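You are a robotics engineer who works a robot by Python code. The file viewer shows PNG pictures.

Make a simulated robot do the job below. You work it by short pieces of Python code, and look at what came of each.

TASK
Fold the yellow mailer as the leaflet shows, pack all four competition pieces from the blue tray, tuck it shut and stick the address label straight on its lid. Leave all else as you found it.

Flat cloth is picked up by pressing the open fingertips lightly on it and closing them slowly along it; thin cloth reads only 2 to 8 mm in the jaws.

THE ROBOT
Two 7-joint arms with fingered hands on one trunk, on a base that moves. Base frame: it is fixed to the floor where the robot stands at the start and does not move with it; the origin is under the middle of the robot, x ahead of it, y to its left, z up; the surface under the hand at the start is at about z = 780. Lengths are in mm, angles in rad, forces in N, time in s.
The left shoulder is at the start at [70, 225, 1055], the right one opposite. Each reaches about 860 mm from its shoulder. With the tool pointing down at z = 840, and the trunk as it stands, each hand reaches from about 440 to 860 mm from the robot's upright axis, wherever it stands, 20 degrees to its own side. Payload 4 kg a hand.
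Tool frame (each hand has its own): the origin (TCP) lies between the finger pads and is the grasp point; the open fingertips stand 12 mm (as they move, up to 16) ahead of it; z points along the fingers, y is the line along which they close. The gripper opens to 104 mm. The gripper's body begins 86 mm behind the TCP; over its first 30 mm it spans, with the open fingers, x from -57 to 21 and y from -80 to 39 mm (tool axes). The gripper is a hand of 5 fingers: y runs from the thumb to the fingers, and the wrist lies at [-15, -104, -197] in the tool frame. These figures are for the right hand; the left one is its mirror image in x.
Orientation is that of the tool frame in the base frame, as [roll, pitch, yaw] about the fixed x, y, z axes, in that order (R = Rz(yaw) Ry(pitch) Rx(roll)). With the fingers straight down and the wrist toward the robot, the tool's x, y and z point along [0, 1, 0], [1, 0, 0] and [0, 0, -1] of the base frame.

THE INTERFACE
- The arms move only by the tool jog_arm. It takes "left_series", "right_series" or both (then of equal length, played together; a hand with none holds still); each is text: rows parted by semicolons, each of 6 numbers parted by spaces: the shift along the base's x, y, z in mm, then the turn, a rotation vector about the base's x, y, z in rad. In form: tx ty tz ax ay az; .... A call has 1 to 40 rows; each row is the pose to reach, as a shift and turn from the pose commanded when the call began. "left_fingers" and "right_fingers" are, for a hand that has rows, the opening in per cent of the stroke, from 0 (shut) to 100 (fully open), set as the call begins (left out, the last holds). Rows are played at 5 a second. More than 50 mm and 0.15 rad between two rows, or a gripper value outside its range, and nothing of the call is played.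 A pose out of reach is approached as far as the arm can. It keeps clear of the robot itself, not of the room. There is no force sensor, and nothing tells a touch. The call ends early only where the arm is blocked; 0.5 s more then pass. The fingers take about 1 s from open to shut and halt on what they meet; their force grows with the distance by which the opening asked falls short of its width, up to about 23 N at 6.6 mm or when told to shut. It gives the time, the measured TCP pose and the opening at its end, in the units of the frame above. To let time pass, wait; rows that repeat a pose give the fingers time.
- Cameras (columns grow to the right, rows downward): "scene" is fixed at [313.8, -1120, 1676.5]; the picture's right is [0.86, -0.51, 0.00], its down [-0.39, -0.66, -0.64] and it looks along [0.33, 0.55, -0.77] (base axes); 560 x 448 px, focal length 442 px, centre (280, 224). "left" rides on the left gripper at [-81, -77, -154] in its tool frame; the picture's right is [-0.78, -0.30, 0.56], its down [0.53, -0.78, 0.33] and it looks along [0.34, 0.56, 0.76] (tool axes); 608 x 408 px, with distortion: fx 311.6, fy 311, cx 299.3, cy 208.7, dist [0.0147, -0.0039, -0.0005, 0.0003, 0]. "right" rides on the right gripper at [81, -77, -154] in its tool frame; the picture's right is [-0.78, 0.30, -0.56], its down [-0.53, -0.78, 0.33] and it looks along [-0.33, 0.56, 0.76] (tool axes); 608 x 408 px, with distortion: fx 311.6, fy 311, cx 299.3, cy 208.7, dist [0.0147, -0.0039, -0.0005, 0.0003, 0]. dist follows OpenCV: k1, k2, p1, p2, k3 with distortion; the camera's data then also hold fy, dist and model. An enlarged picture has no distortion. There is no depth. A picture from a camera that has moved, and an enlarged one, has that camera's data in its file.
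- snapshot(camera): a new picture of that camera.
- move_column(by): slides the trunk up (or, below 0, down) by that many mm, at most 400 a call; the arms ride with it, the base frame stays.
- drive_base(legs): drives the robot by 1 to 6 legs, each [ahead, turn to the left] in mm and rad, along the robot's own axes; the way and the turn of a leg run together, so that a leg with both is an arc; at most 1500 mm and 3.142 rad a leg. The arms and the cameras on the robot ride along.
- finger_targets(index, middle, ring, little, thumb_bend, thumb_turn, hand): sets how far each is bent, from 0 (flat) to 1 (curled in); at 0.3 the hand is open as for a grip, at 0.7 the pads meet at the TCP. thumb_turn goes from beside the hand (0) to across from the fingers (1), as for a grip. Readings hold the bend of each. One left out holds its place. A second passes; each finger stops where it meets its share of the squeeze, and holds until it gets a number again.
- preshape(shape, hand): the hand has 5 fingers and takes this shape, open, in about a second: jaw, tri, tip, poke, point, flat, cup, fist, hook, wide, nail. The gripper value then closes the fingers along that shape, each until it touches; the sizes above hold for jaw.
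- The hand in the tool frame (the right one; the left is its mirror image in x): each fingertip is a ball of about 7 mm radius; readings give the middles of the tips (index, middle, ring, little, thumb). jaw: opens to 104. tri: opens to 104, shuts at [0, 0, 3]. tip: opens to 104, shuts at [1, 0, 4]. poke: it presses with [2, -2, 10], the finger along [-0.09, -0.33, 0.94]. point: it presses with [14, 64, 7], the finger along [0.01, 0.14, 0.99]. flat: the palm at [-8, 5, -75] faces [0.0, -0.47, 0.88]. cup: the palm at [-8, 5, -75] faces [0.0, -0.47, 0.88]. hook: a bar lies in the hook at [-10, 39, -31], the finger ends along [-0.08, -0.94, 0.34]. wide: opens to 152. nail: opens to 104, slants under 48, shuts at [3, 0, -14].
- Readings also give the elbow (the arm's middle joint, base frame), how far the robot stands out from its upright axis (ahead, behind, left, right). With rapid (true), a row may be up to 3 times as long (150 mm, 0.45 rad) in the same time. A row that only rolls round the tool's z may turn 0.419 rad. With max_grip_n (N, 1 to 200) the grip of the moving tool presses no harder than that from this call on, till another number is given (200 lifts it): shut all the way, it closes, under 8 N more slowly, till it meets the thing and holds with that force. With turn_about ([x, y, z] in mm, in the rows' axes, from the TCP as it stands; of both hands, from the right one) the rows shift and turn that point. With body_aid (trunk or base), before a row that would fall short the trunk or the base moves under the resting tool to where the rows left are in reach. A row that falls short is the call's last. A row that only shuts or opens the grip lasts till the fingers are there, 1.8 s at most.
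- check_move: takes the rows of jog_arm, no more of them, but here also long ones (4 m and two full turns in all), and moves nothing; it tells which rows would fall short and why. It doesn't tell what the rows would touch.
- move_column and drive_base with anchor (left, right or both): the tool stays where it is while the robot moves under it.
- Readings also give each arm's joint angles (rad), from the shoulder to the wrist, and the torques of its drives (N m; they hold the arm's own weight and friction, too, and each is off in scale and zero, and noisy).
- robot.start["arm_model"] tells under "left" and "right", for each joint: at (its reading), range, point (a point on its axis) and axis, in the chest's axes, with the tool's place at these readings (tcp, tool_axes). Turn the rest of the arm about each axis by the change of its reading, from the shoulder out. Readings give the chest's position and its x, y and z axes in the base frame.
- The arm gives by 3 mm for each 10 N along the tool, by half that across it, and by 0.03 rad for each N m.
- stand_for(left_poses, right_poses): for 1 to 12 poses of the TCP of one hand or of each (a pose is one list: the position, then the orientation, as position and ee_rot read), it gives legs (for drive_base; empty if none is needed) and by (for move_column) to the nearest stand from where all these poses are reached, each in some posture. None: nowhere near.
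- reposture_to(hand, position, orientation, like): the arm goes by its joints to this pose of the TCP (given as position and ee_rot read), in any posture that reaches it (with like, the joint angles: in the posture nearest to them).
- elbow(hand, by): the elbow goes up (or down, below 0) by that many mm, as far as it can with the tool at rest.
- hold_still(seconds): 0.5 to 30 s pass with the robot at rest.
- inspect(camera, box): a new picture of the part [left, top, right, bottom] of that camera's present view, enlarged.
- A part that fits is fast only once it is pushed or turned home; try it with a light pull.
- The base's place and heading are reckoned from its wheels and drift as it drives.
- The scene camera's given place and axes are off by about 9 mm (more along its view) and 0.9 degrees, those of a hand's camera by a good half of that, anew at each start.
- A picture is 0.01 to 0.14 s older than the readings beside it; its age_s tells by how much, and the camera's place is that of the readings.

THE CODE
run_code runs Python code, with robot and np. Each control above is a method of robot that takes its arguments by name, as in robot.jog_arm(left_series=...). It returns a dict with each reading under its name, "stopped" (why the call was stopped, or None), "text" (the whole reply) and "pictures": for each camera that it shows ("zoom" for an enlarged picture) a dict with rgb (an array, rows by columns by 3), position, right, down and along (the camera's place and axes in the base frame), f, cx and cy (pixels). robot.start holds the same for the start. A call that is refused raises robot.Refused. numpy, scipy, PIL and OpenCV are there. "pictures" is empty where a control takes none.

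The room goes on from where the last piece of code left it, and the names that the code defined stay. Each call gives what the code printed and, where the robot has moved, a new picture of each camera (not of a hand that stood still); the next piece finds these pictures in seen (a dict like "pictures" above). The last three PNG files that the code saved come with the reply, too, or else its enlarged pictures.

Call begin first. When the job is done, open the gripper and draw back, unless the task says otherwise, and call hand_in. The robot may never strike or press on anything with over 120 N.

Request:
begin()

```text
The code runs in /workdir/runs/start0.
t: 0.0
left_position: [601.7, 9.1, 1068.7]
left_ee_rot: [3.141, -0.001, 1.571]
left_width: 103.7
left_shape: jaw
left_bend: [0.3, 0.3, 0.3, 0.3, 0.3, 0.97]
left_fingertips: [[-6.3, 57.7, 3.2], [10.1, 59.1, 4.4], [28.0, 60.3, 0.5], [43.7, 57.0, -18.5], [0.0, -58.4, 1.8]]
left_joint angles: [1.503, 0.03, -0.728, 1.391, 0.609, -2.011, 0.799]
left_joint torques: [18.85, -0.58, 5.4, 1.88, -0.61, 0.76, 0.06]
left_elbow: [400.6, 220.6, 1049.6]
right_position: [351.7, -390.2, 1049.4]
right_ee_rot: [-3.141, 0.001, 1.572]
right_width: 103.6
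right_shape: jaw
right_bend: [0.3, 0.3, 0.3, 0.3, 0.3, 0.97]
right_fingertips: [[6.0, 58.8, 3.1], [-11.3, 59.5, 3.8], [-27.6, 58.8, -0.5], [-43.4, 56.5, -19.1], [0.1, -58.9, 2.2]]
right_joint angles: [0.094, 1.435, 0.789, 2.232, 1.623, -1.827, 0.583]
right_joint torques: [4.97, 11.23, 5.09, -1.59, -0.49, 0.82, 0.04]
right_elbow: [87.0, -553.3, 1026.5]
trunk travel left (down, up): [-550.0, 390.0]
robot x, y, heading: [-1.3, 0.2, -0.001]
stands out: [678.0, 270.0, 308.0, 624.0]
chest position: [0.6, 0.1, 1054.9]
chest axes: [[1.0, 0.0, -0.0002], [0.0, 1.0, 0.0002], [0.0002, -0.0002, 1.0]]
at 0 s; pictures: scene, right, left
```

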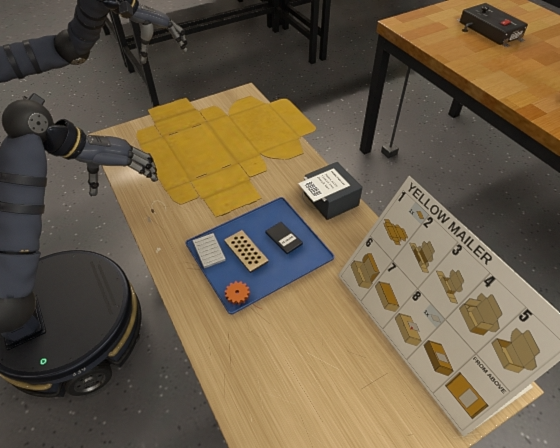

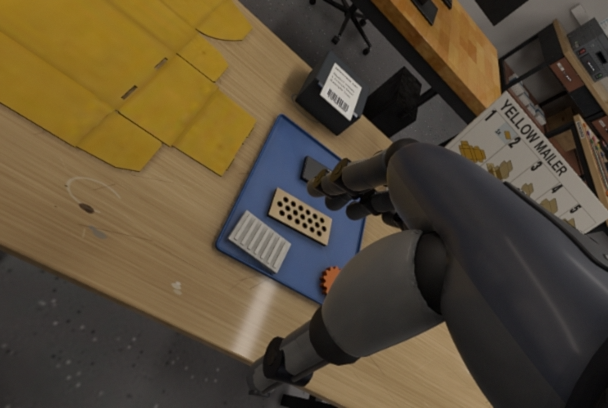

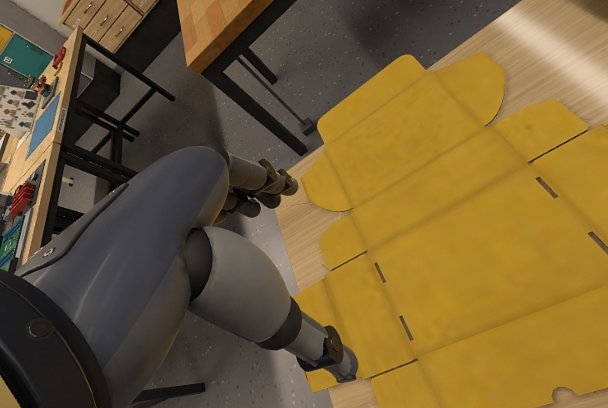

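```python
from PIL import Image
import json
def sv(p,name,scale=1):
    im=Image.fromarray(np.asarray(p['rgb']).astype(np.uint8))
    if scale!=1: im=im.resize((int(im.width*scale),int(im.height*scale)),Image.LANCZOS)
    im.save(name)
r=robot.inspect(camera='scene',box=[335,170,560,440]); sv(r['pictures']['zoom'],'a.png'); print(r['text'])
r=robot.inspect(camera='scene',box=[360,190,470,300]); sv(r['pictures']['zoom'],'b.png')
r=robot.inspect(camera='scene',box=[120,80,330,230]); sv(r['pictures']['zoom'],'c.png')
print(robot.start.keys())
print(robot.start['arm_model'])
for k,p in robot.start['pictures'].items(): print(k,{a:b for a,b in p.items() if a!='rgb'})
```

```text
1.66 times; it has an f, cx and cy of its own
dict_keys(['stopped', 'text', 't', 'left_position', 'left_ee_rot', 'left_width', 'left_shape', 'left_bend', 'left_fingertips', 'left_joint angles', 'left_joint torques', 'left_elbow', 'right_position', 'right_ee_rot', 'right_width', 'right_shape', 'right_bend', 'right_fingertips', 'right_joint angles', 'right_joint torques', 'right_elbow', 'trunk travel left (down, up)', 'robot x, y, heading', 'stands out', 'chest position', 'chest axes', 'pictures', 'arm_model'])
{'left': {'at': [1.50308, 0.03002, -0.72867, 1.3905, 0.6086, -2.0101, 0.80006], 'range': [[-1.15192, 2.96706], [-0.40143, 2.56563], [-2.56563, 2.56563], [0.03491, 2.51327], [-2.86234, 2.86234], [-2.00713, 2.00713], [-3.00197, 3.00197]], 'point': [[69.8, 155.2, 0.0], [69.8, 225.2, 0.0], [168.6, 228.2, -6.6], [400.3, 221.8, -7.4], [444.3, 160.4, 60.0], [496.6, 23.5, 211.5], [529.7, 23.5, 167.6]], 'axis': [[0.0, -1.0, 0.0002], [0.0675, 0.0002, 0.9977], [-0.9973, -0.03, 0.0675], [-0.0226, -0.7459, -0.6657], [-0.2481, 0.6493, -0.719], [-0.5722, -0.6971, -0.432], [-0.602, -0.0007, 0.7985]], 'slides': [False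, False, False, False, False, False, False], 'tcp': [601.1, 8.6, 14.3], 'tool_axes': [[-0.0008, 1.0, 0.0003], [1.0, 0.0008, 0.0002], [0.0002, 0.0003, -1.0]]}, 'right': {'at': [0.09512, 1.43414, 0.78959, 2.23228, 1.62281, -1.82736, 0.58259], 'range': [[-1.15192, 2.96706], [-0.40143, 2.56563], [-2.56563, 2.56563], [0.03491, 2.51327], [-2.86234, 2.86234], [-2.00713, 2.00713], [-3.00197, 3.00197]], 'point': [[69.8, -154.8, 0.1], [69.8, -224.8, 0.1], [71.1, -322.9, -13.3], [86.8, -553.7, -29.2], [143.6, -517.7, 46.4], [247.4, -405.5, 191.5], [280.5, -405.5, 147.6]], 'axis': [[0.0, -1.0, 0.0002], [-0.9955, 0.0, -0.0951], [0.013, -0.9907, -0.1354], [-0.7732, -0.0958, 0.6269], [0.4924, 0.5323, 0.6886], [0.4394, -0.835, 0.3313], [0.6018, -0.0001, -0.7986]], 'slides': [False, False, False, False, False, False, False], 'tcp': [351.9, -390.5, -5.7], 'tool_axes': [[0.0, 1.0, -0.0002], [1.0, 0.0, 0.0], [0.0, -0.0002, -1.0]]}}
scene {'position': array([  313.8, -1120. ,  1676.5]), 'right': array([ 0.8586, -0.5126,  0.    ]), 'down': array([-0.3931, -0.6585, -0.6417]), 'along': array([ 0.3289,  0.551 , -0.7669]), 'f': 442.2, 'cx': 280.0, 'cy': 224.0, 'age_s': 0.12}
right {'position': array([ 276.8, -309.3, 1203.6]), 'right': array([ 0.296 , -0.7762,  0.5567]), 'down': array([-0.7769, -0.5347, -0.3325]), 'along': array([ 0.5557, -0.3341, -0.7613]), 'f': 311.6, 'cx': 299.3, 'cy': 208.7, 'fy': 311.0, 'dist': array([ 0.0147, -0.0039, -0.0005,  0.0003,  0.    ]), 'model': 'radial', 'age_s': 0.044}
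left {'position': array([ 523.6,  -72.6, 1222.4]), 'right': array([-0.2954, -0.7766, -0.5564]), 'down': array([-0.7774,  0.534 , -0.3326]), 'along': array([ 0.5554,  0.3344, -0.7615]), 'f': 311.6, 'cx': 299.3, 'cy': 208.7, 'fy': 311.0, 'dist': array([ 0.0147, -0.0039, -0.0005,  0.0003,  0.    ]), 'model': 'radial', 'age_s': 0.024}
at 0 s; pictures: a.png, b.png, c.png
```

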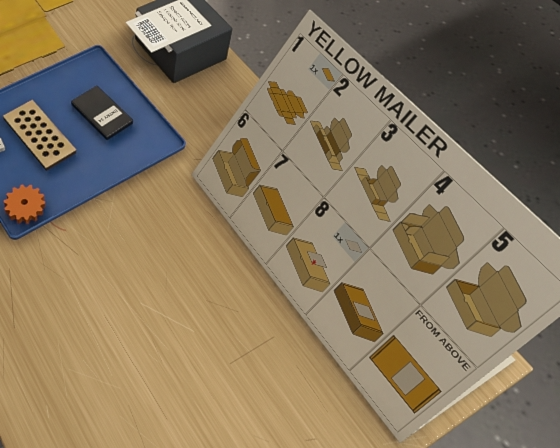

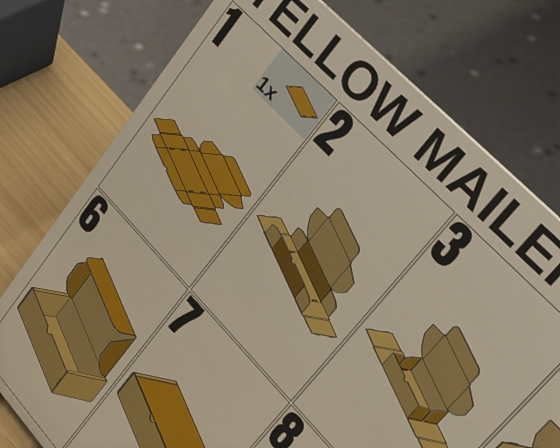

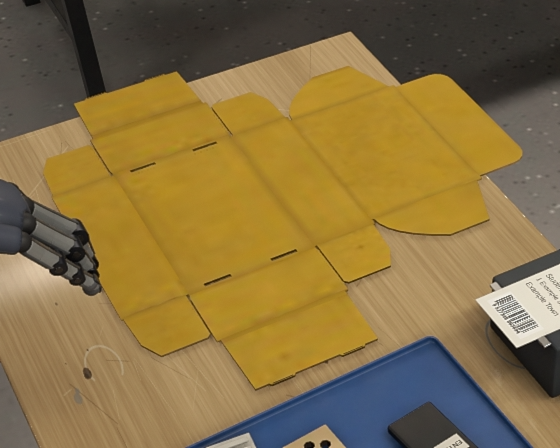

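```python
def z(cam,box):
    return robot.inspect(camera=cam,box=box)['pictures']['zoom']
def mont(ps,name,cols=2):
    ims=[Image.fromarray(np.asarray(p['rgb'] if isinstance(p,dict) else p).astype(np.uint8)) for p in ps]
    w=max(i.width for i in ims);h=max(i.height for i in ims)
    rows=(len(ims)+cols-1)//cols
    M=Image.new('RGB',(w*cols,h*rows))
    for k,i in enumerate(ims): M.paste(i,((k%cols)*w,(k//cols)*h))
    M.save(name)
ps=[z('scene',[cx-45,cy-36,cx+45,cy+36]) for cx,cy in [(395,232),(420,256),(449,283),(482,312)]]
mont(ps,'a.png')
ps=[z('scene',[cx-45,cy-36,cx+45,cy+36]) for cx,cy in [(514,350),(366,270),(388,297),(411,325)]]
mont(ps,'b.png')
ps=[z('scene',[cx-45,cy-36,cx+45,cy+36]) for cx,cy in [(437,355),(468,396),(330,190),(255,255)]]
mont(ps,'c.png')
```

```text
at 0 s; pictures: a.png, b.png, c.png
```

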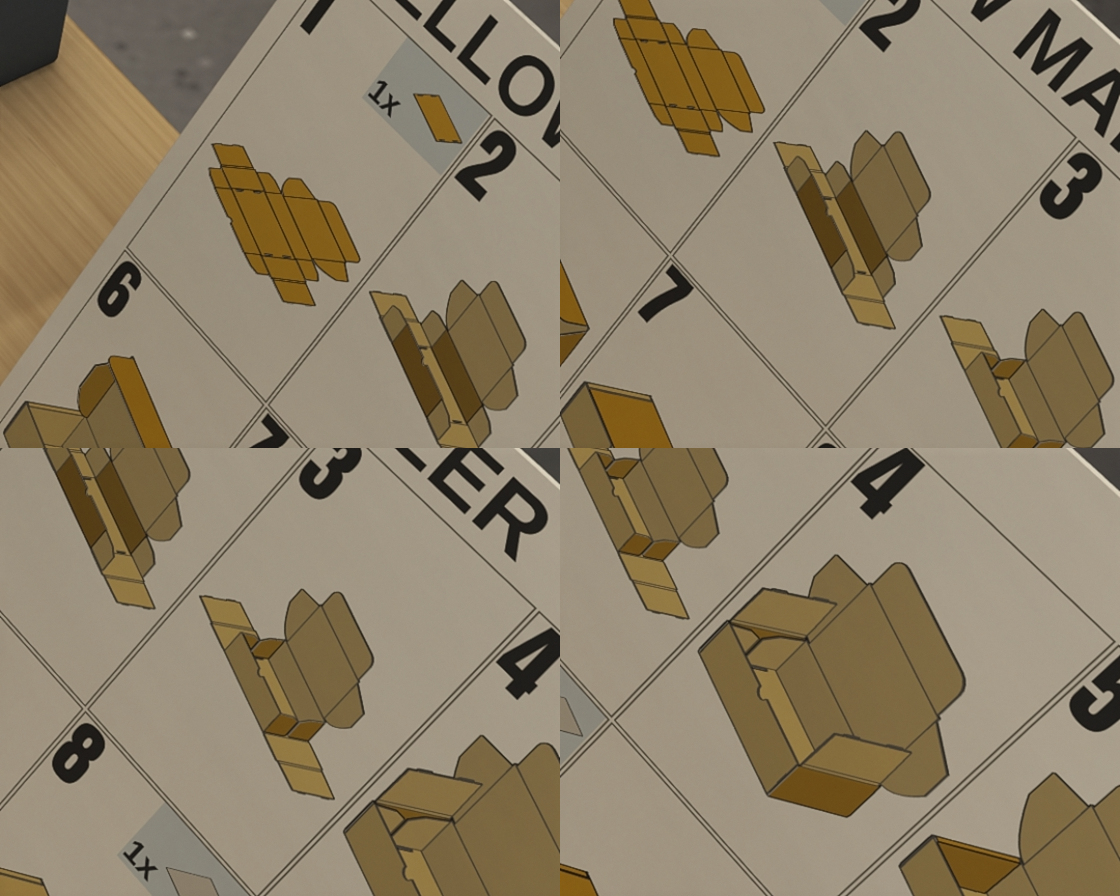

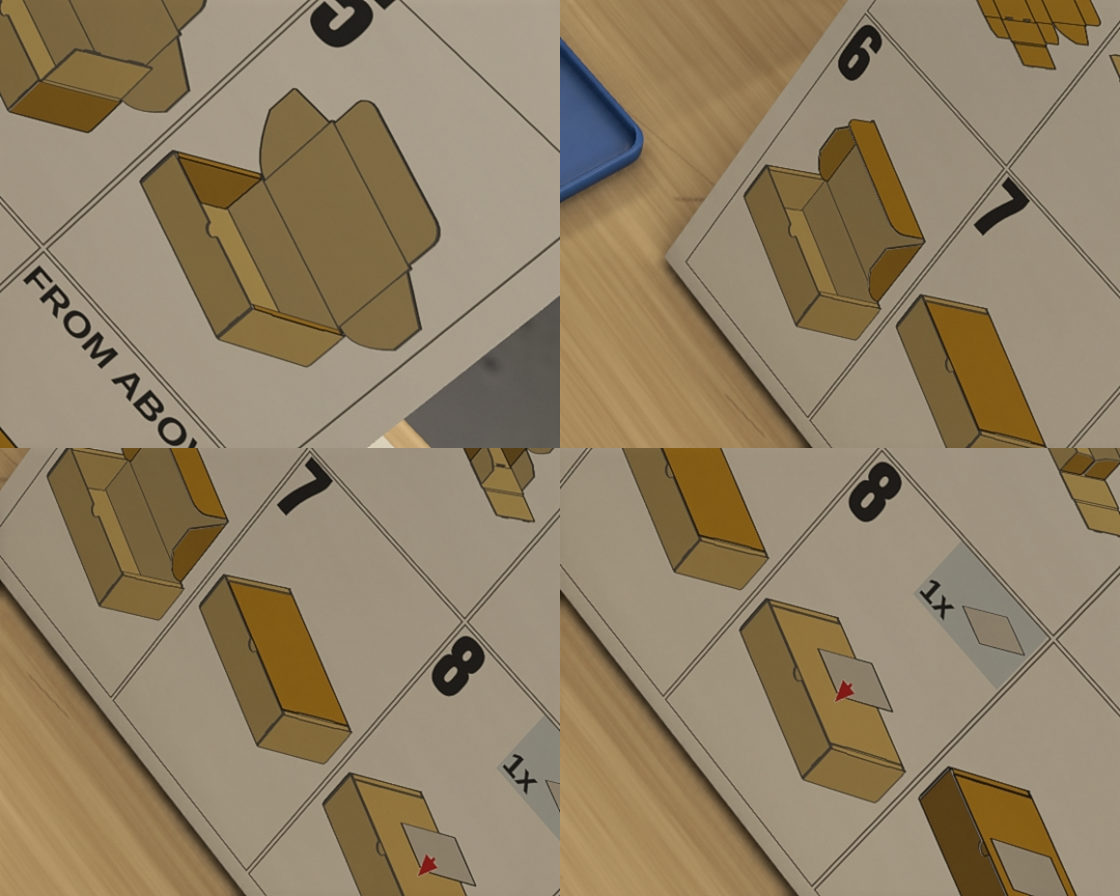

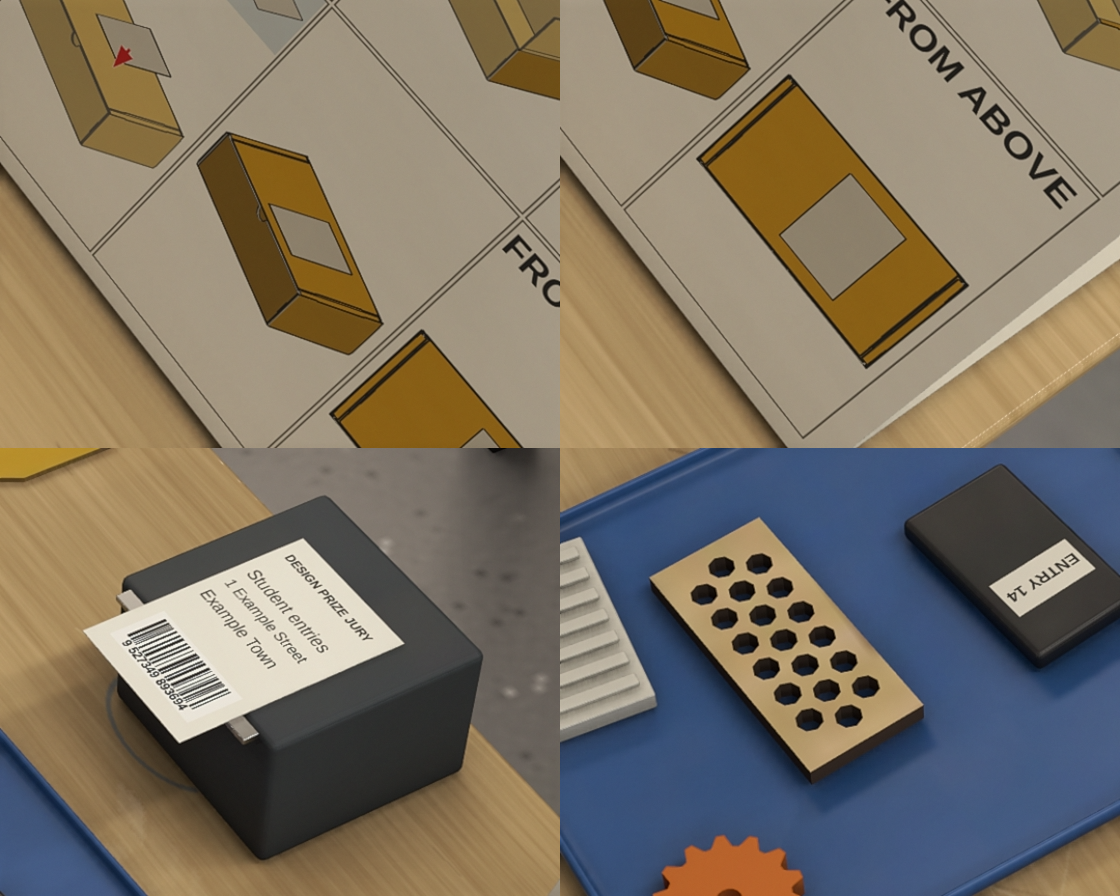

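```python
import cv2
from scipy.spatial.transform import Rotation as Rot
def proj(p,X):
    X=np.asarray(X,float); d=X-p['position']
    x=d@p['right'];y=d@p['down'];zz=d@p['along']
    x=x/zz;y=y/zz
    if 'dist' in p and p['dist'] is not None:
        k1,k2,p1,p2,k3=p['dist']; r2=x*x+y*y
        g=1+k1*r2+k2*r2**2+k3*r2**3
        x,y=x*g+2*p1*x*y+p2*(r2+2*x*x), y*g+p1*(r2+2*y*y)+2*p2*x*y
    u=p['f']*x+p['cx'];v=p.get('fy',p['f'])*y+p['cy']
    u=np.where(zz>0,u,-1e4)
    return np.stack([u,v],-1)
def ray(p,uv):
    x=(uv[0]-p['cx'])/p['f'];y=(uv[1]-p['cy'])/p.get('fy',p['f'])
    if 'dist' in p and p['dist'] is not None:
        q=cv2.undistortPoints(np.array([[[x,y]]],float),np.eye(3),np.array(p['dist'],float))[0,0]; x,y=q
    d=p['right']*x+p['down']*y+p['along']; return d/np.linalg.norm(d)
def bp(p,uv,zp=780):
    d=ray(p,uv); t=(zp-p['position'][2])/d[2]; return p['position']+t*d
def tri(obs):
    A=np.zeros((3,3));b=np.zeros(3)
    for p,uv in obs:
        d=ray(p,uv);M=np.eye(3)-np.outer(d,d);A+=M;b+=M@p['position']
    X=np.linalg.solve(A,b)
    return X,[float(np.linalg.norm(np.cross(X-p['position'],ray(p,uv)))) for p,uv in obs]
def ortho(p,xr,yr,zp=780,s=2,grid=50):
    # picture: up = +x, left = +y
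    H=int((xr[1]-xr[0])*s);W=int((yr[1]-yr[0])*s)
    X=xr[1]-(np.arange(H)+.5)/s;Y=yr[1]-(np.arange(W)+.5)/s
    G=np.stack(np.broadcast_arrays(X[:,None],Y[None,:],zp+0*X[:,None]),-1)
    uv=proj(p,G).astype(np.float32)
    im=cv2.remap(np.asarray(p['rgb']).astype(np.uint8),uv[...,0],uv[...,1],cv2.INTER_CUBIC)
    im=np.ascontiguousarray(im)
    if grid:
        for x in range(int(np.ceil(xr[0]/grid)*grid),int(xr[1])+1,grid):
            r_=int((xr[1]-x)*s); cv2.putText(im,str(x),(2,r_-2),0,0.4,(255,0,0),1); cv2.line(im,(0,r_),(12,r_),(255,0,0),1)
            for y in range(int(np.ceil(yr[0]/grid)*grid),int(yr[1])+1,grid):
                c=int((yr[1]-y)*s); cv2.drawMarker(im,(c,r_),(255,0,0),cv2.MARKER_CROSS,5,1)
        for y in range(int(np.ceil(yr[0]/grid)*grid),int(yr[1])+1,grid):
            c=int((yr[1]-y)*s); cv2.putText(im,str(y),(c+2,12),0,0.4,(255,0,0),1)
    return im
P0=robot.start['pictures']
Image.fromarray(ortho(P0['scene'],(300,1000),(-1100,400),s=1)).save('a.png')
Image.fromarray(ortho(P0['left'],(350,950),(-350,300),s=1.5)).save('b.png')
Image.fromarray(ortho(P0['right'],(350,950),(-650,300),s=1.3)).save('c.png')
```

```text
at 0 s; pictures: a.png, b.png, c.png
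```

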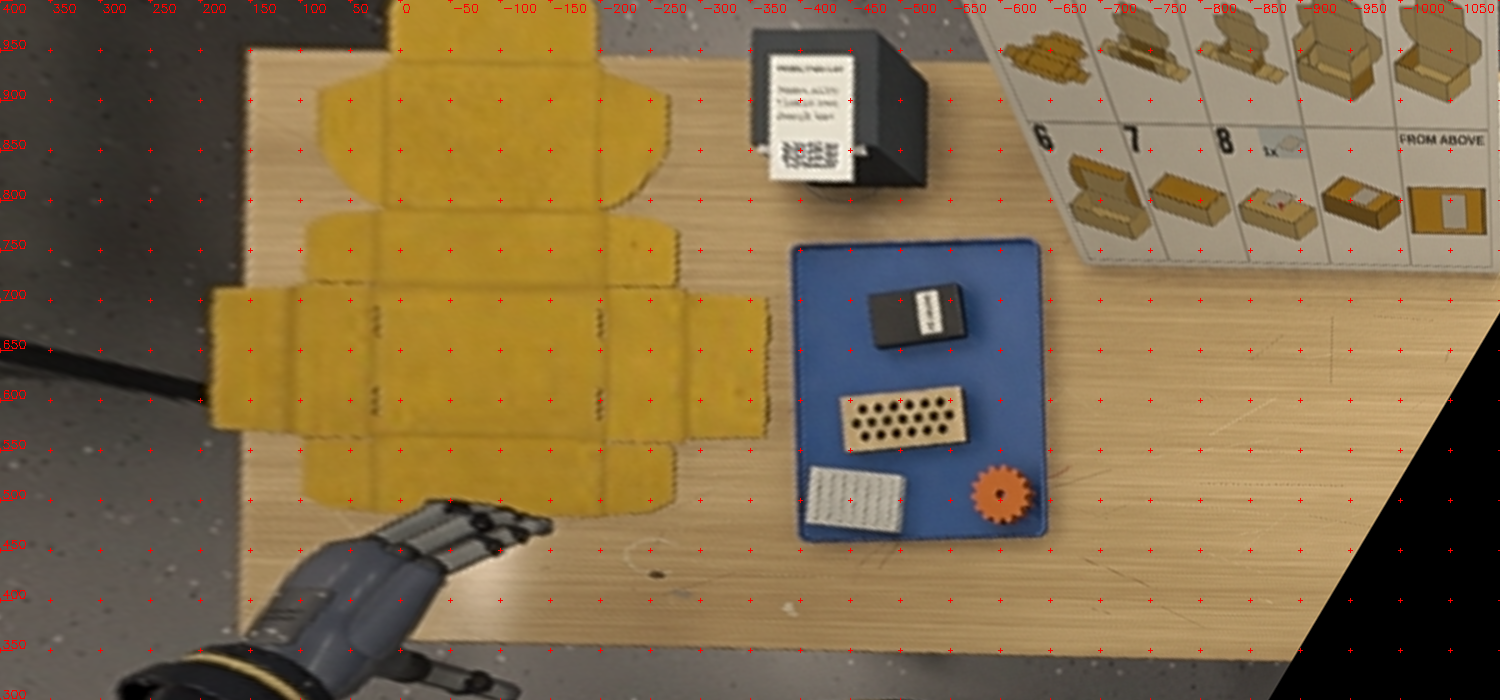

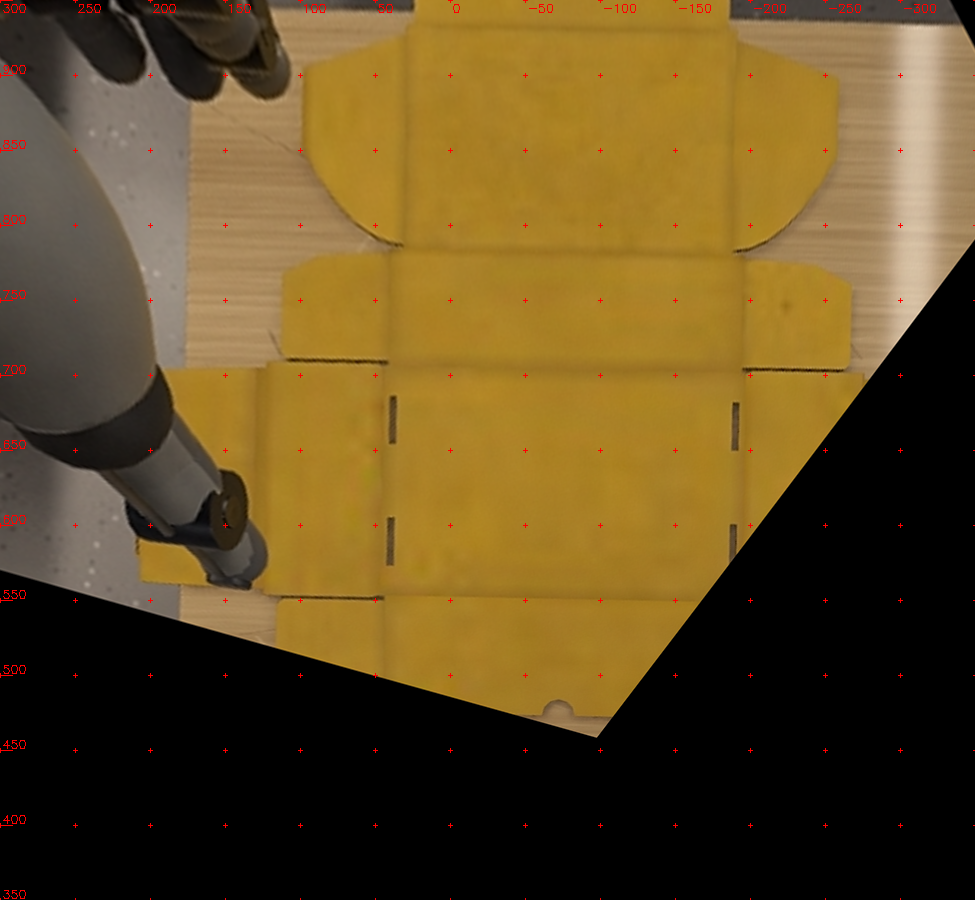

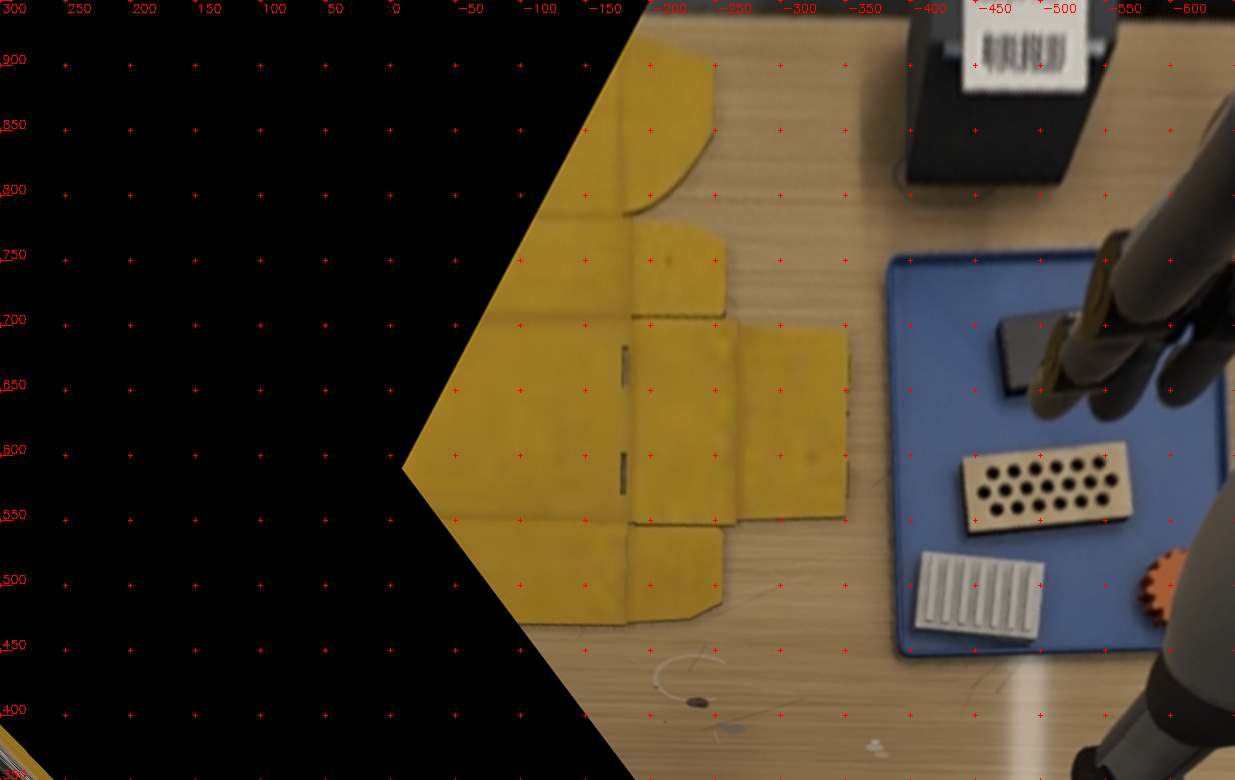

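```python
S=dict(robot.start)
def Rm(e): return Rot.from_euler('xyz',e).as_matrix()
CMD={h:[np.array(S[h+'_position'],float),Rm(S[h+'_ee_rot'])] for h in('left','right')}
def upd(r):
    for k,v in r.items():
        if k!='pictures': S[k]=v
    return r
def meas(h): return np.array(S[h+'_position'],float),Rm(S[h+'_ee_rot'])
def sync(h=None):
    for k in ([h] if h else ['left','right']): CMD[k]=list(meas(k))
R0=np.array([[0,1,0],[1,0,0],[0,0,-1.]]).T
def RZ(a): return Rot.from_euler('z',a,degrees=True).as_matrix()
def RY(a): return Rot.from_euler('y',a,degrees=True).as_matrix()
def RX(a): return Rot.from_euler('x',a,degrees=True).as_matrix()
def interp(p0,Ra,p1,Rb,step=30,astep=0.12,n=None):
    rv=Rot.from_matrix(Rb@Ra.T).as_rotvec()
    if n is None: n=max(1,int(np.ceil(max(np.linalg.norm(p1-p0)/step,np.linalg.norm(rv)/astep))))
    return [(p0+(p1-p0)*k/n,Rot.from_rotvec(rv*k/n).as_matrix()@Ra) for k in range(1,n+1)]
def path(h,wps,step=30,astep=0.12):
    p,R=CMD[h];out=[]
    for w in wps:
        if isinstance(w,tuple): q,Q=w
        else: q,Q=w,None
        q=p if q is None else np.array(q,float); Q=R if Q is None else Q
        out+=interp(p,R,q,Q,step,astep);p,R=q,Q
    return out
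def rows(h,poses):
    p0,Ra=CMD[h]
    return '; '.join(' '.join('%.4f'%v for v in list(p-p0)+list(Rot.from_matrix(R@Ra.T).as_rotvec())) for p,R in poses)
def play(L=None,R=None,lf=None,rf=None,quiet=False,**kw):
    n=max(len(L or []),len(R or []))
    if L: L=L+[L[-1]]*(n-len(L))
    if R: R=R+[R[-1]]*(n-len(R))
    for i in range(0,n,40):
        a=dict(kw)
        if L:
            a['left_series']=rows('left',L[i:i+40])
            if lf is not None and i==0: a['left_fingers']=lf
        if R:
            a['right_series']=rows('right',R[i:i+40])
            if rf is not None and i==0: a['right_fingers']=rf
        r=upd(robot.jog_arm(**a))
        if L: CMD['left']=list(L[i:i+40][-1])
        if R: CMD['right']=list(R[i:i+40][-1])
        bad=False
        for h,A in(('left',L),('right',R)):
            if A:
                p,Q=meas(h);e=p-CMD[h][0];ea=np.linalg.norm(Rot.from_matrix(Q@CMD[h][1].T).as_rotvec())
                if not quiet: print(h,'at',p.round(1),'err',e.round(1),'%.3f'%ea,'w',S[h+'_width'])
                if np.linalg.norm(e)>12: bad=True
        if r['stopped'] or bad:
            print('STOPPED',r['stopped'],r['text'][:400]); sync(); raise RuntimeError('stopped')
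    return r
def mv(h,*wps,step=30,astep=0.12,f=None,**kw):
    P=path(h,wps,step,astep)
    return play(L=P,lf=f,**kw) if h=='left' else play(R=P,rf=f,**kw)
def chk(h,*wps):
    P=path(h,wps,60,0.3)
    r=robot.check_move(**{h+'_series':rows(h,P)}); print(r['text']); return r
def snap(c): return robot.snapshot(camera=c)['pictures'][c]
VIEWS={'left':[],'right':[]}
def rec(h):
    p=dict(snap(h)); p['tcp'],p['Rt']=meas(h); VIEWS[h].append(p); return p
rec('left');rec('right')
r=chk('left',([520,60,1080],R0))
r=chk('right',([520,-250,1080],R0))
print(r.keys())
```

```text
every row is in reach
left fingertips at the last pose, as now bent (base frame): [[578.0, 53.0, 1077.0], [579.0, 70.0, 1076.0], [580.0, 87.0, 1080.0], [577.0, 102.0, 1099.0], [461.0, 59.0, 1078.0]]
every row is in reach
right fingertips at the last pose, as now bent (base frame): [[578.0, -245.0, 1077.0], [579.0, -262.0, 1076.0], [579.0, -279.0, 1080.0], [577.0, -294.0, 1099.0], [461.0, -250.0, 1078.0]]
dict_keys(['stopped', 'text', 'every row is in reach', 'right fingertips at the last pose, as now bent (base frame)', 'pictures'])
at 0 s; pictures: scene
```

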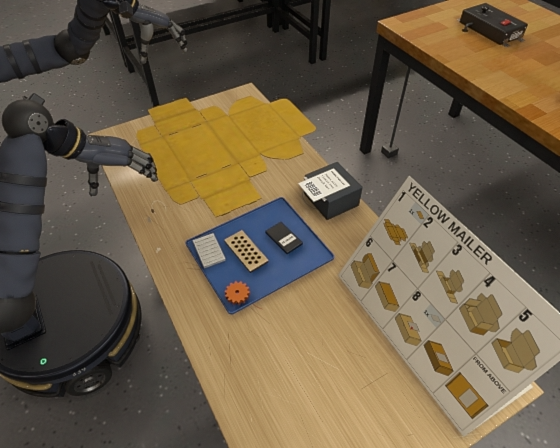

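```python
ps=[]
for pos,R in [([560,-40,1020],RZ(-30)@R0),([520,40,960],RZ(-55)@R0),([620,120,980],RZ(-80)@R0),([520,0,940],RZ(0)@R0)]:
    c=robot.check_move(left_series=rows('left',path('left',[(pos,R)],60,0.3)))
    if 'every row is in reach' not in c['text']: print(c['text']); continue
    mv('left',(pos,R),step=40,astep=0.14); robot.hold_still(seconds=0.5); upd(robot.hold_still(seconds=0.5)); ps.append(rec('left'))
mont(ps,'a.png')
```

```text
left at [ 559.1  -39.6 1020.9] err [-0.9  0.4  0.9] 0.001 w 103.7
left at [520.6  39.4 959.8] err [ 0.6 -0.6 -0.2] 0.005 w 103.7
left at [621.4 119.1 981.3] err [ 1.4 -0.9  1.3] 0.006 w 103.7
left at [520.1  -1.2 940.4] err [ 0.1 -1.2  0.4] 0.007 w 103.7
at 10 s; pictures: scene, left, a.png
```

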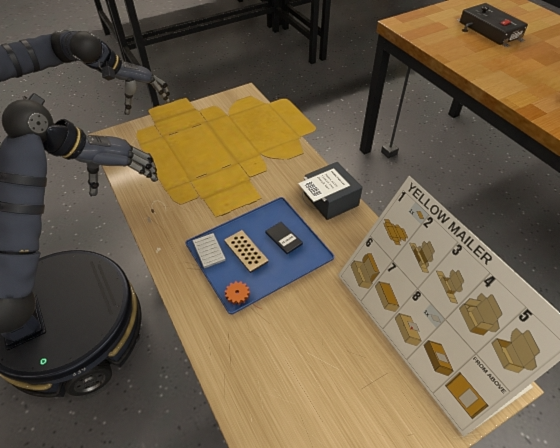

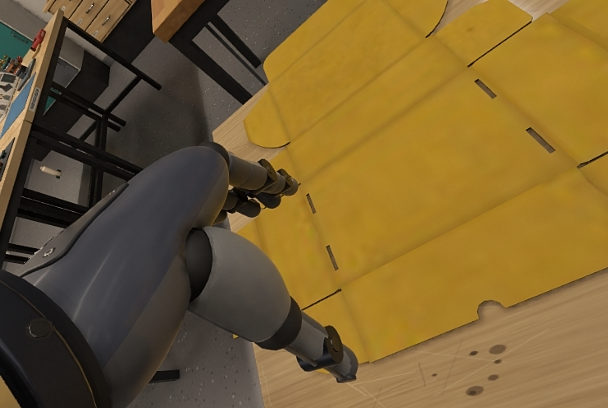

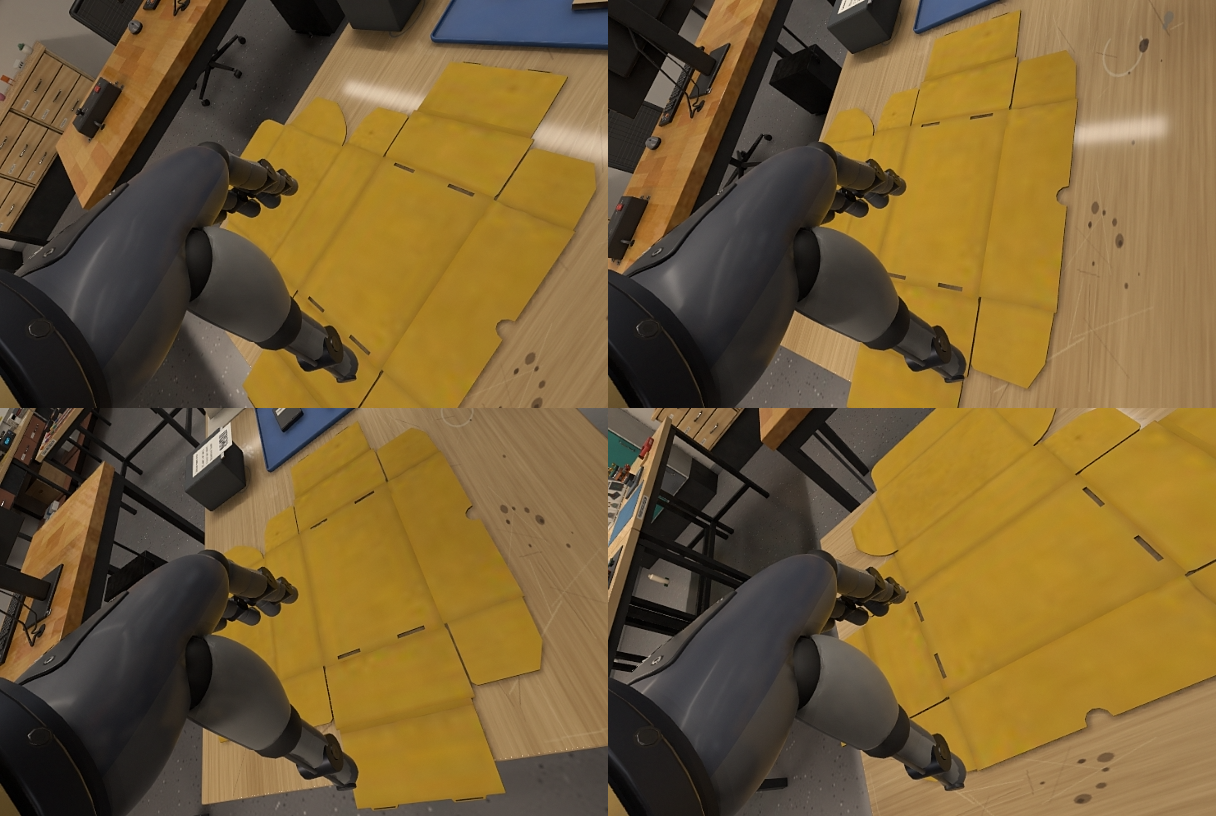

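```python
mv('left',([500,200,1020],RZ(-45)@R0),step=40,astep=0.14);upd(robot.hold_still(seconds=0.5)); ps=[rec('left')]
for pos,R in [([520,-270,1020],RZ(45)@R0),([540,-130,1000],RZ(25)@R0),([520,-190,950],RZ(55)@R0),([620,-270,980],RZ(80)@R0),([520,-150,940],RZ(0)@R0)]:
    c=robot.check_move(right_series=rows('right',path('right',[(pos,R)],60,0.3)))
    if 'every row is in reach' not in c['text']: print(c['text']); continue
    mv('right',(pos,R),step=40,astep=0.14); upd(robot.hold_still(seconds=0.5)); ps.append(rec('right'))
mont(ps,'a.png')
```

```text
left at [ 499.4  199.9 1020.9] err [-0.6 -0.1  0.9] 0.004 w 103.7
right at [ 520.9 -272.1 1018.7] err [ 0.9 -2.1 -1.3] 0.004 w 103.9
right at [ 541.  -129.9  999.9] err [ 1.   0.1 -0.1] 0.004 w 103.9
right at [ 521.5 -191.   950. ] err [ 1.5 -1.   0. ] 0.006 w 103.9
right at [ 620.1 -270.   979.5] err [ 0.1  0.  -0.5] 0.005 w 103.9
right at [ 520.5 -150.   937.8] err [ 0.5  0.  -2.2] 0.005 w 103.9
at 24 s; pictures: scene, right, left, a.png
```

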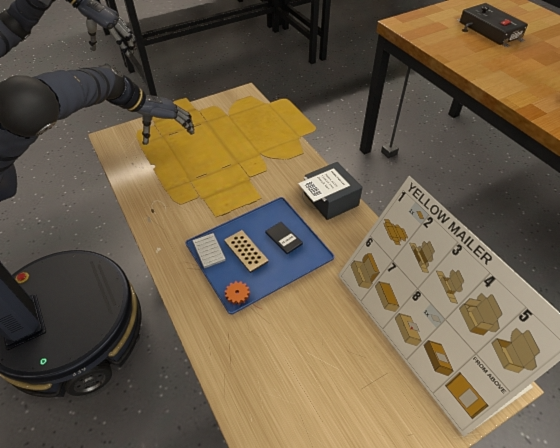

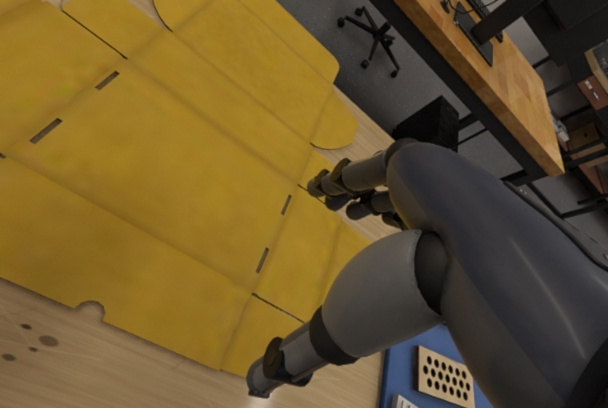

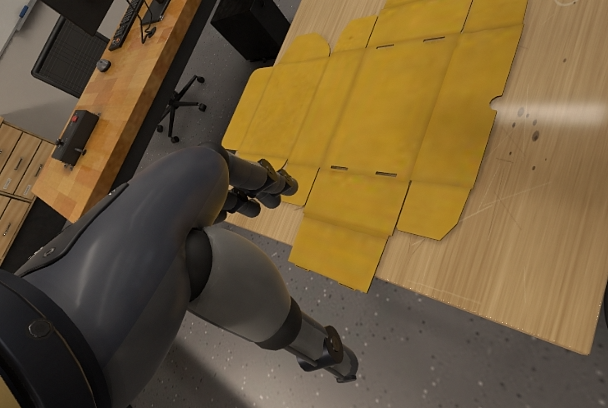

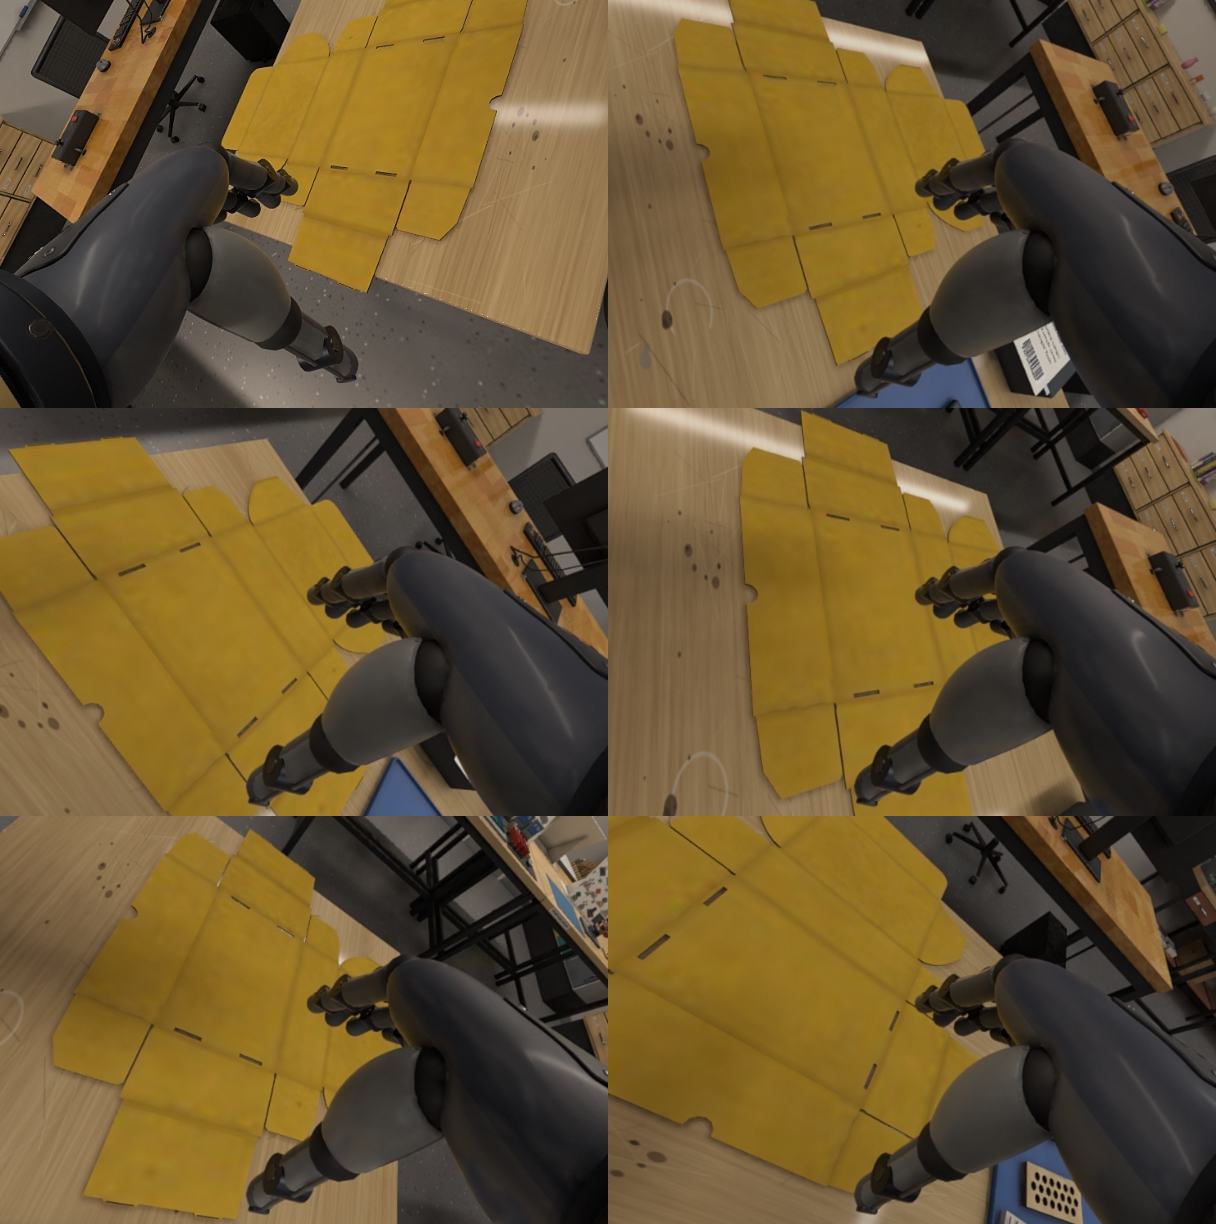

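```python
pL=VIEWS['left'][4]
F={'s1':bp(pL,(485,89),782),'s2':bp(pL,(540,139),782),'s3':bp(pL,(311,203),782),'s4':bp(pL,(332,257),782),
   'k1':bp(pL,(497,349)),'k2':bp(pL,(475,390)),'k3':bp(pL,(493,378)),'k4':bp(pL,(475,353)),'k5':bp(VIEWS['right'][0],(86,208))}
print({k:v.round(1) for k,v in F.items()})
def findblob(p,X,rad=14,big=False):
    # work in a rectified patch
    s=3;hw=34 if big else 12; hy=14 if big else 12
    im=ortho(p,(X[0]-hw,X[0]+hw),(X[1]-hy,X[1]+hy),X[2],s=s,grid=0)
    return im
def patches(h,FF,cal=lambda p:p):
    rowsI=[]
    for p in VIEWS[h]:
        rowsI.append(np.hstack([ortho(cal(p),(X[0]-28,X[0]+28),(X[1]-20,X[1]+20),X[2],s=2.5,grid=0) for X in FF.values()]))
    return np.vstack(rowsI)
Image.fromarray(patches('left',F)).save('a.png');Image.fromarray(patches('right',F)).save('b.png')
```

```text
{'s1': array([ 664.2, -191. ,  782. ]), 's2': array([ 584.8, -190.3,  782. ]), 's3': array([669.4,  35.2, 782. ]), 's4': array([589.1,  36.7, 782. ]), 'k1': array([449.2, -62.2, 780. ]), 'k2': array([429.2, -31.4, 780. ]), 'k3': array([432.6, -48. , 780. ]), 'k4': array([452.1, -46. , 780. ]), 'k5': array([ 409. , -236.6,  780. ])}
at 24 s; pictures: a.png, b.png
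```

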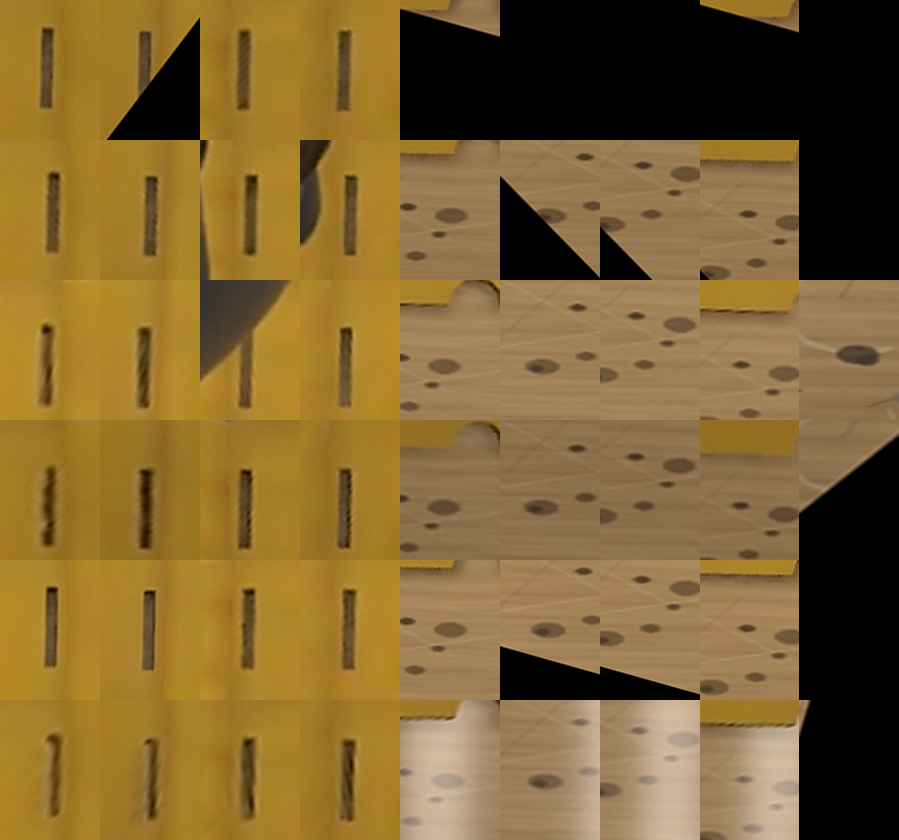

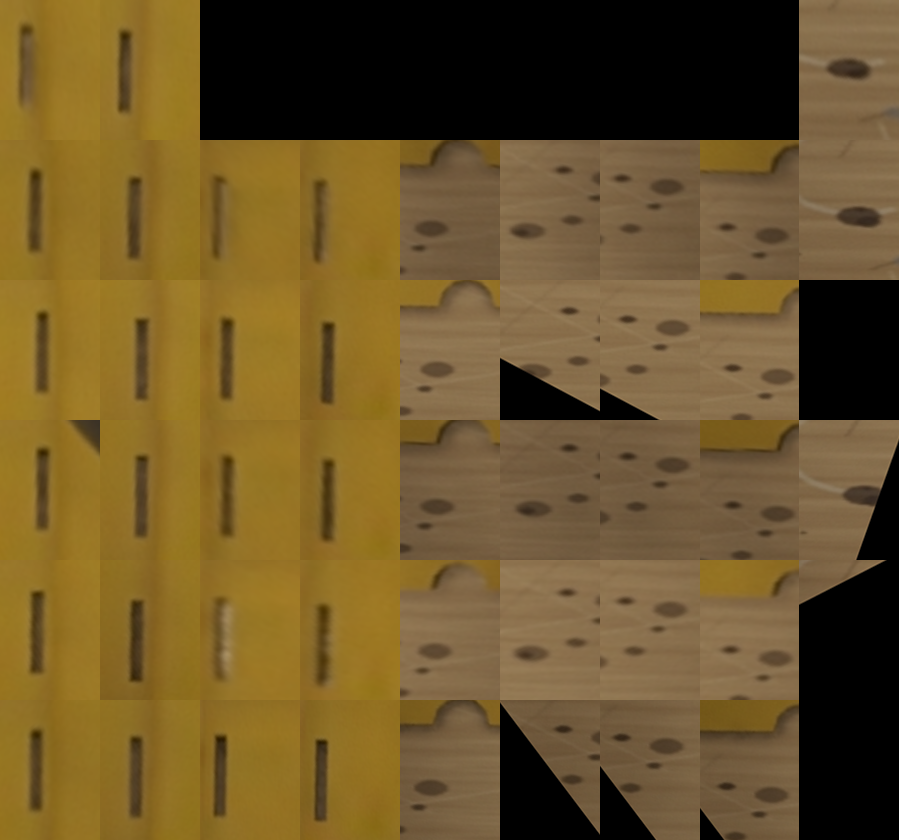

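```python
from scipy import ndimage as ndi
from scipy.optimize import least_squares
def patch(p,X,s=2.5,hx=28,hy=20): return ortho(p,(X[0]-hx,X[0]+hx),(X[1]-hy,X[1]+hy),X[2],s=s,grid=0)
def px2X(X,c,r,s=2.5,hx=28,hy=20): return np.array([X[0]+hx-(r+.5)/s,X[1]+hy-(c+.5)/s,X[2]])
seed={ # (col,row) in the sheet
'left':{0:dict(s1=(47,68),s3=(244,70),s4=(344,70)),
1:dict(s1=(53,213),s2=(151,216),s3=(251,215),s4=(351,215),k1=(451,215),k3=(651,214),k4=(748,214)),
2:dict(s1=(47,365),s2=(144,367),s4=(346,367),k1=(444,366),k2=(542,366),k3=(644,364),k4=(741,364),k5=(857,355)),
3:dict(s1=(49,506),s2=(146,509),s3=(246,509),s4=(345,508),k1=(443,507),k2=(541,507),k3=(643,505),k4=(740,506)),
4:dict(s1=(51,627),s2=(149,630),s3=(248,629),s4=(349,629),k1=(450,629),k2=(548,630),k3=(650,628),k4=(747,628)),
5:dict(s1=(54,775),s2=(152,779),s3=(248,778),s4=(348,780),k2=(545,781),k4=(744,779))},
'right':{0:dict(s1=(26,66),s2=(125,72),k5=(848,68)),
1:dict(s1=(35,211),s2=(134,218),s3=(220,218),s4=(321,221),k1=(431,228),k2=(527,231),k3=(630,228),k4=(727,227),k5=(858,216)),
2:dict(s1=(42,352),s2=(142,359),s3=(227,359),s4=(328,363),k1=(437,369),k3=(637,369),k4=(733,368)),
3:dict(s1=(42,489),s2=(141,496),s3=(228,496),s4=(328,500),k1=(437,506),k2=(533,508),k3=(636,506),k4=(732,505)),
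4:dict(s1=(37,632),s2=(137,640),s4=(324,645),k1=(435,651),k2=(531,653),k3=(634,651),k4=(730,650)),
5:dict(s1=(36,770),s2=(136,777),s3=(220,776),s4=(321,780),k1=(431,788),k3=(630,788),k4=(727,786))}}
keys=list(F)
OBS=[]
for h in seed:
    for i,d in seed[h].items():
        for k,(c,r) in d.items():
            X=px2X(F[k],c-100*keys.index(k),r-140*i); OBS.append((h,i,k,proj(VIEWS[h][i],X)))
def applycal(p,v):
    q=dict(p);A=np.stack([p['right'],p['down'],p['along']],1)
    q['position']=p['position']+A@v[:3];B=A@Rot.from_rotvec(v[3:6]).as_matrix()
    q['right'],q['down'],q['along']=B.T;return q
def res(x):
    cal={'left':x[:6],'right':x[6:12]};zt,zs=x[12:14];P=x[14:].reshape(-1,2);out=[]
    for h,i,k,uv in OBS:
        j=keys.index(k);X=np.r_[P[j],zs if k[0]=='s' else zt]
        out+=list((proj(applycal(VIEWS[h][i],cal[h]),X)-uv)/0.6)
    for h in cal: out+=list(cal[h][:3]/4)+list(cal[h][3:]/0.008)
    out.append((zs-zt-1.5)/1)
    return np.array(out)
x0=np.r_[np.zeros(12),780,782,np.array([F[k][:2] for k in keys]).ravel()]
so=least_squares(res,x0,x_scale=np.r_[[1,1,1,.003,.003,.003]*2,np.ones(len(x0)-12)])
x=so.x;print(x[:6].round(4),x[6:12].round(4),x[12:14]);print(dict(zip(keys,x[14:].reshape(-1,2).round(1))))
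print('rms px',np.sqrt(np.mean(so.fun[:2*len(OBS)]**2))*.6, np.sqrt(np.diag(np.linalg.inv(so.jac.T@so.jac)))[:16].round(4))
CAL={'left':x[:6],'right':x[6:12]}
F2={k:np.r_[x[14:].reshape(-1,2)[j],x[13] if k[0]=='s' else x[12]] for j,k in enumerate(keys)}
Image.fromarray(np.hstack([patches('left',F2,lambda p:applycal(p,CAL['left'])),patches('right',F2,lambda p:applycal(p,CAL['right']))])).resize((1350,630)).save('a.png')
```

```text
[-7.8900e+00  2.0948e+00 -2.0702e+00 -5.3000e-03  6.8000e-03 -2.4000e-03] [ 3.0130e-01 -1.6621e+00  6.7285e+00 -3.9000e-03  7.0000e-04  2.0000e-03] [781.6798752  784.46242335]
{'s1': array([ 663.2, -186.3]), 's2': array([ 582.7, -185.2]), 's3': array([666.6,  41.3]), 's4': array([586.2,  42.8]), 'k1': array([446.4, -57.1]), 'k2': array([426. , -25.2]), 'k3': array([430.1, -42.8]), 'k4': array([449.8, -39.5]), 'k5': array([ 410.9, -238.8])}
rms px 0.48817160471038096 [1.6855e+00 1.1719e+00 2.1823e+00 1.6000e-03 1.8000e-03 1.3000e-03
 1.7055e+00 1.1381e+00 2.1830e+00 1.6000e-03 1.9000e-03 1.4000e-03
 2.8417e+00 2.8435e+00 3.6720e-01 2.8520e-01]
at 24 s; pictures: a.png
```

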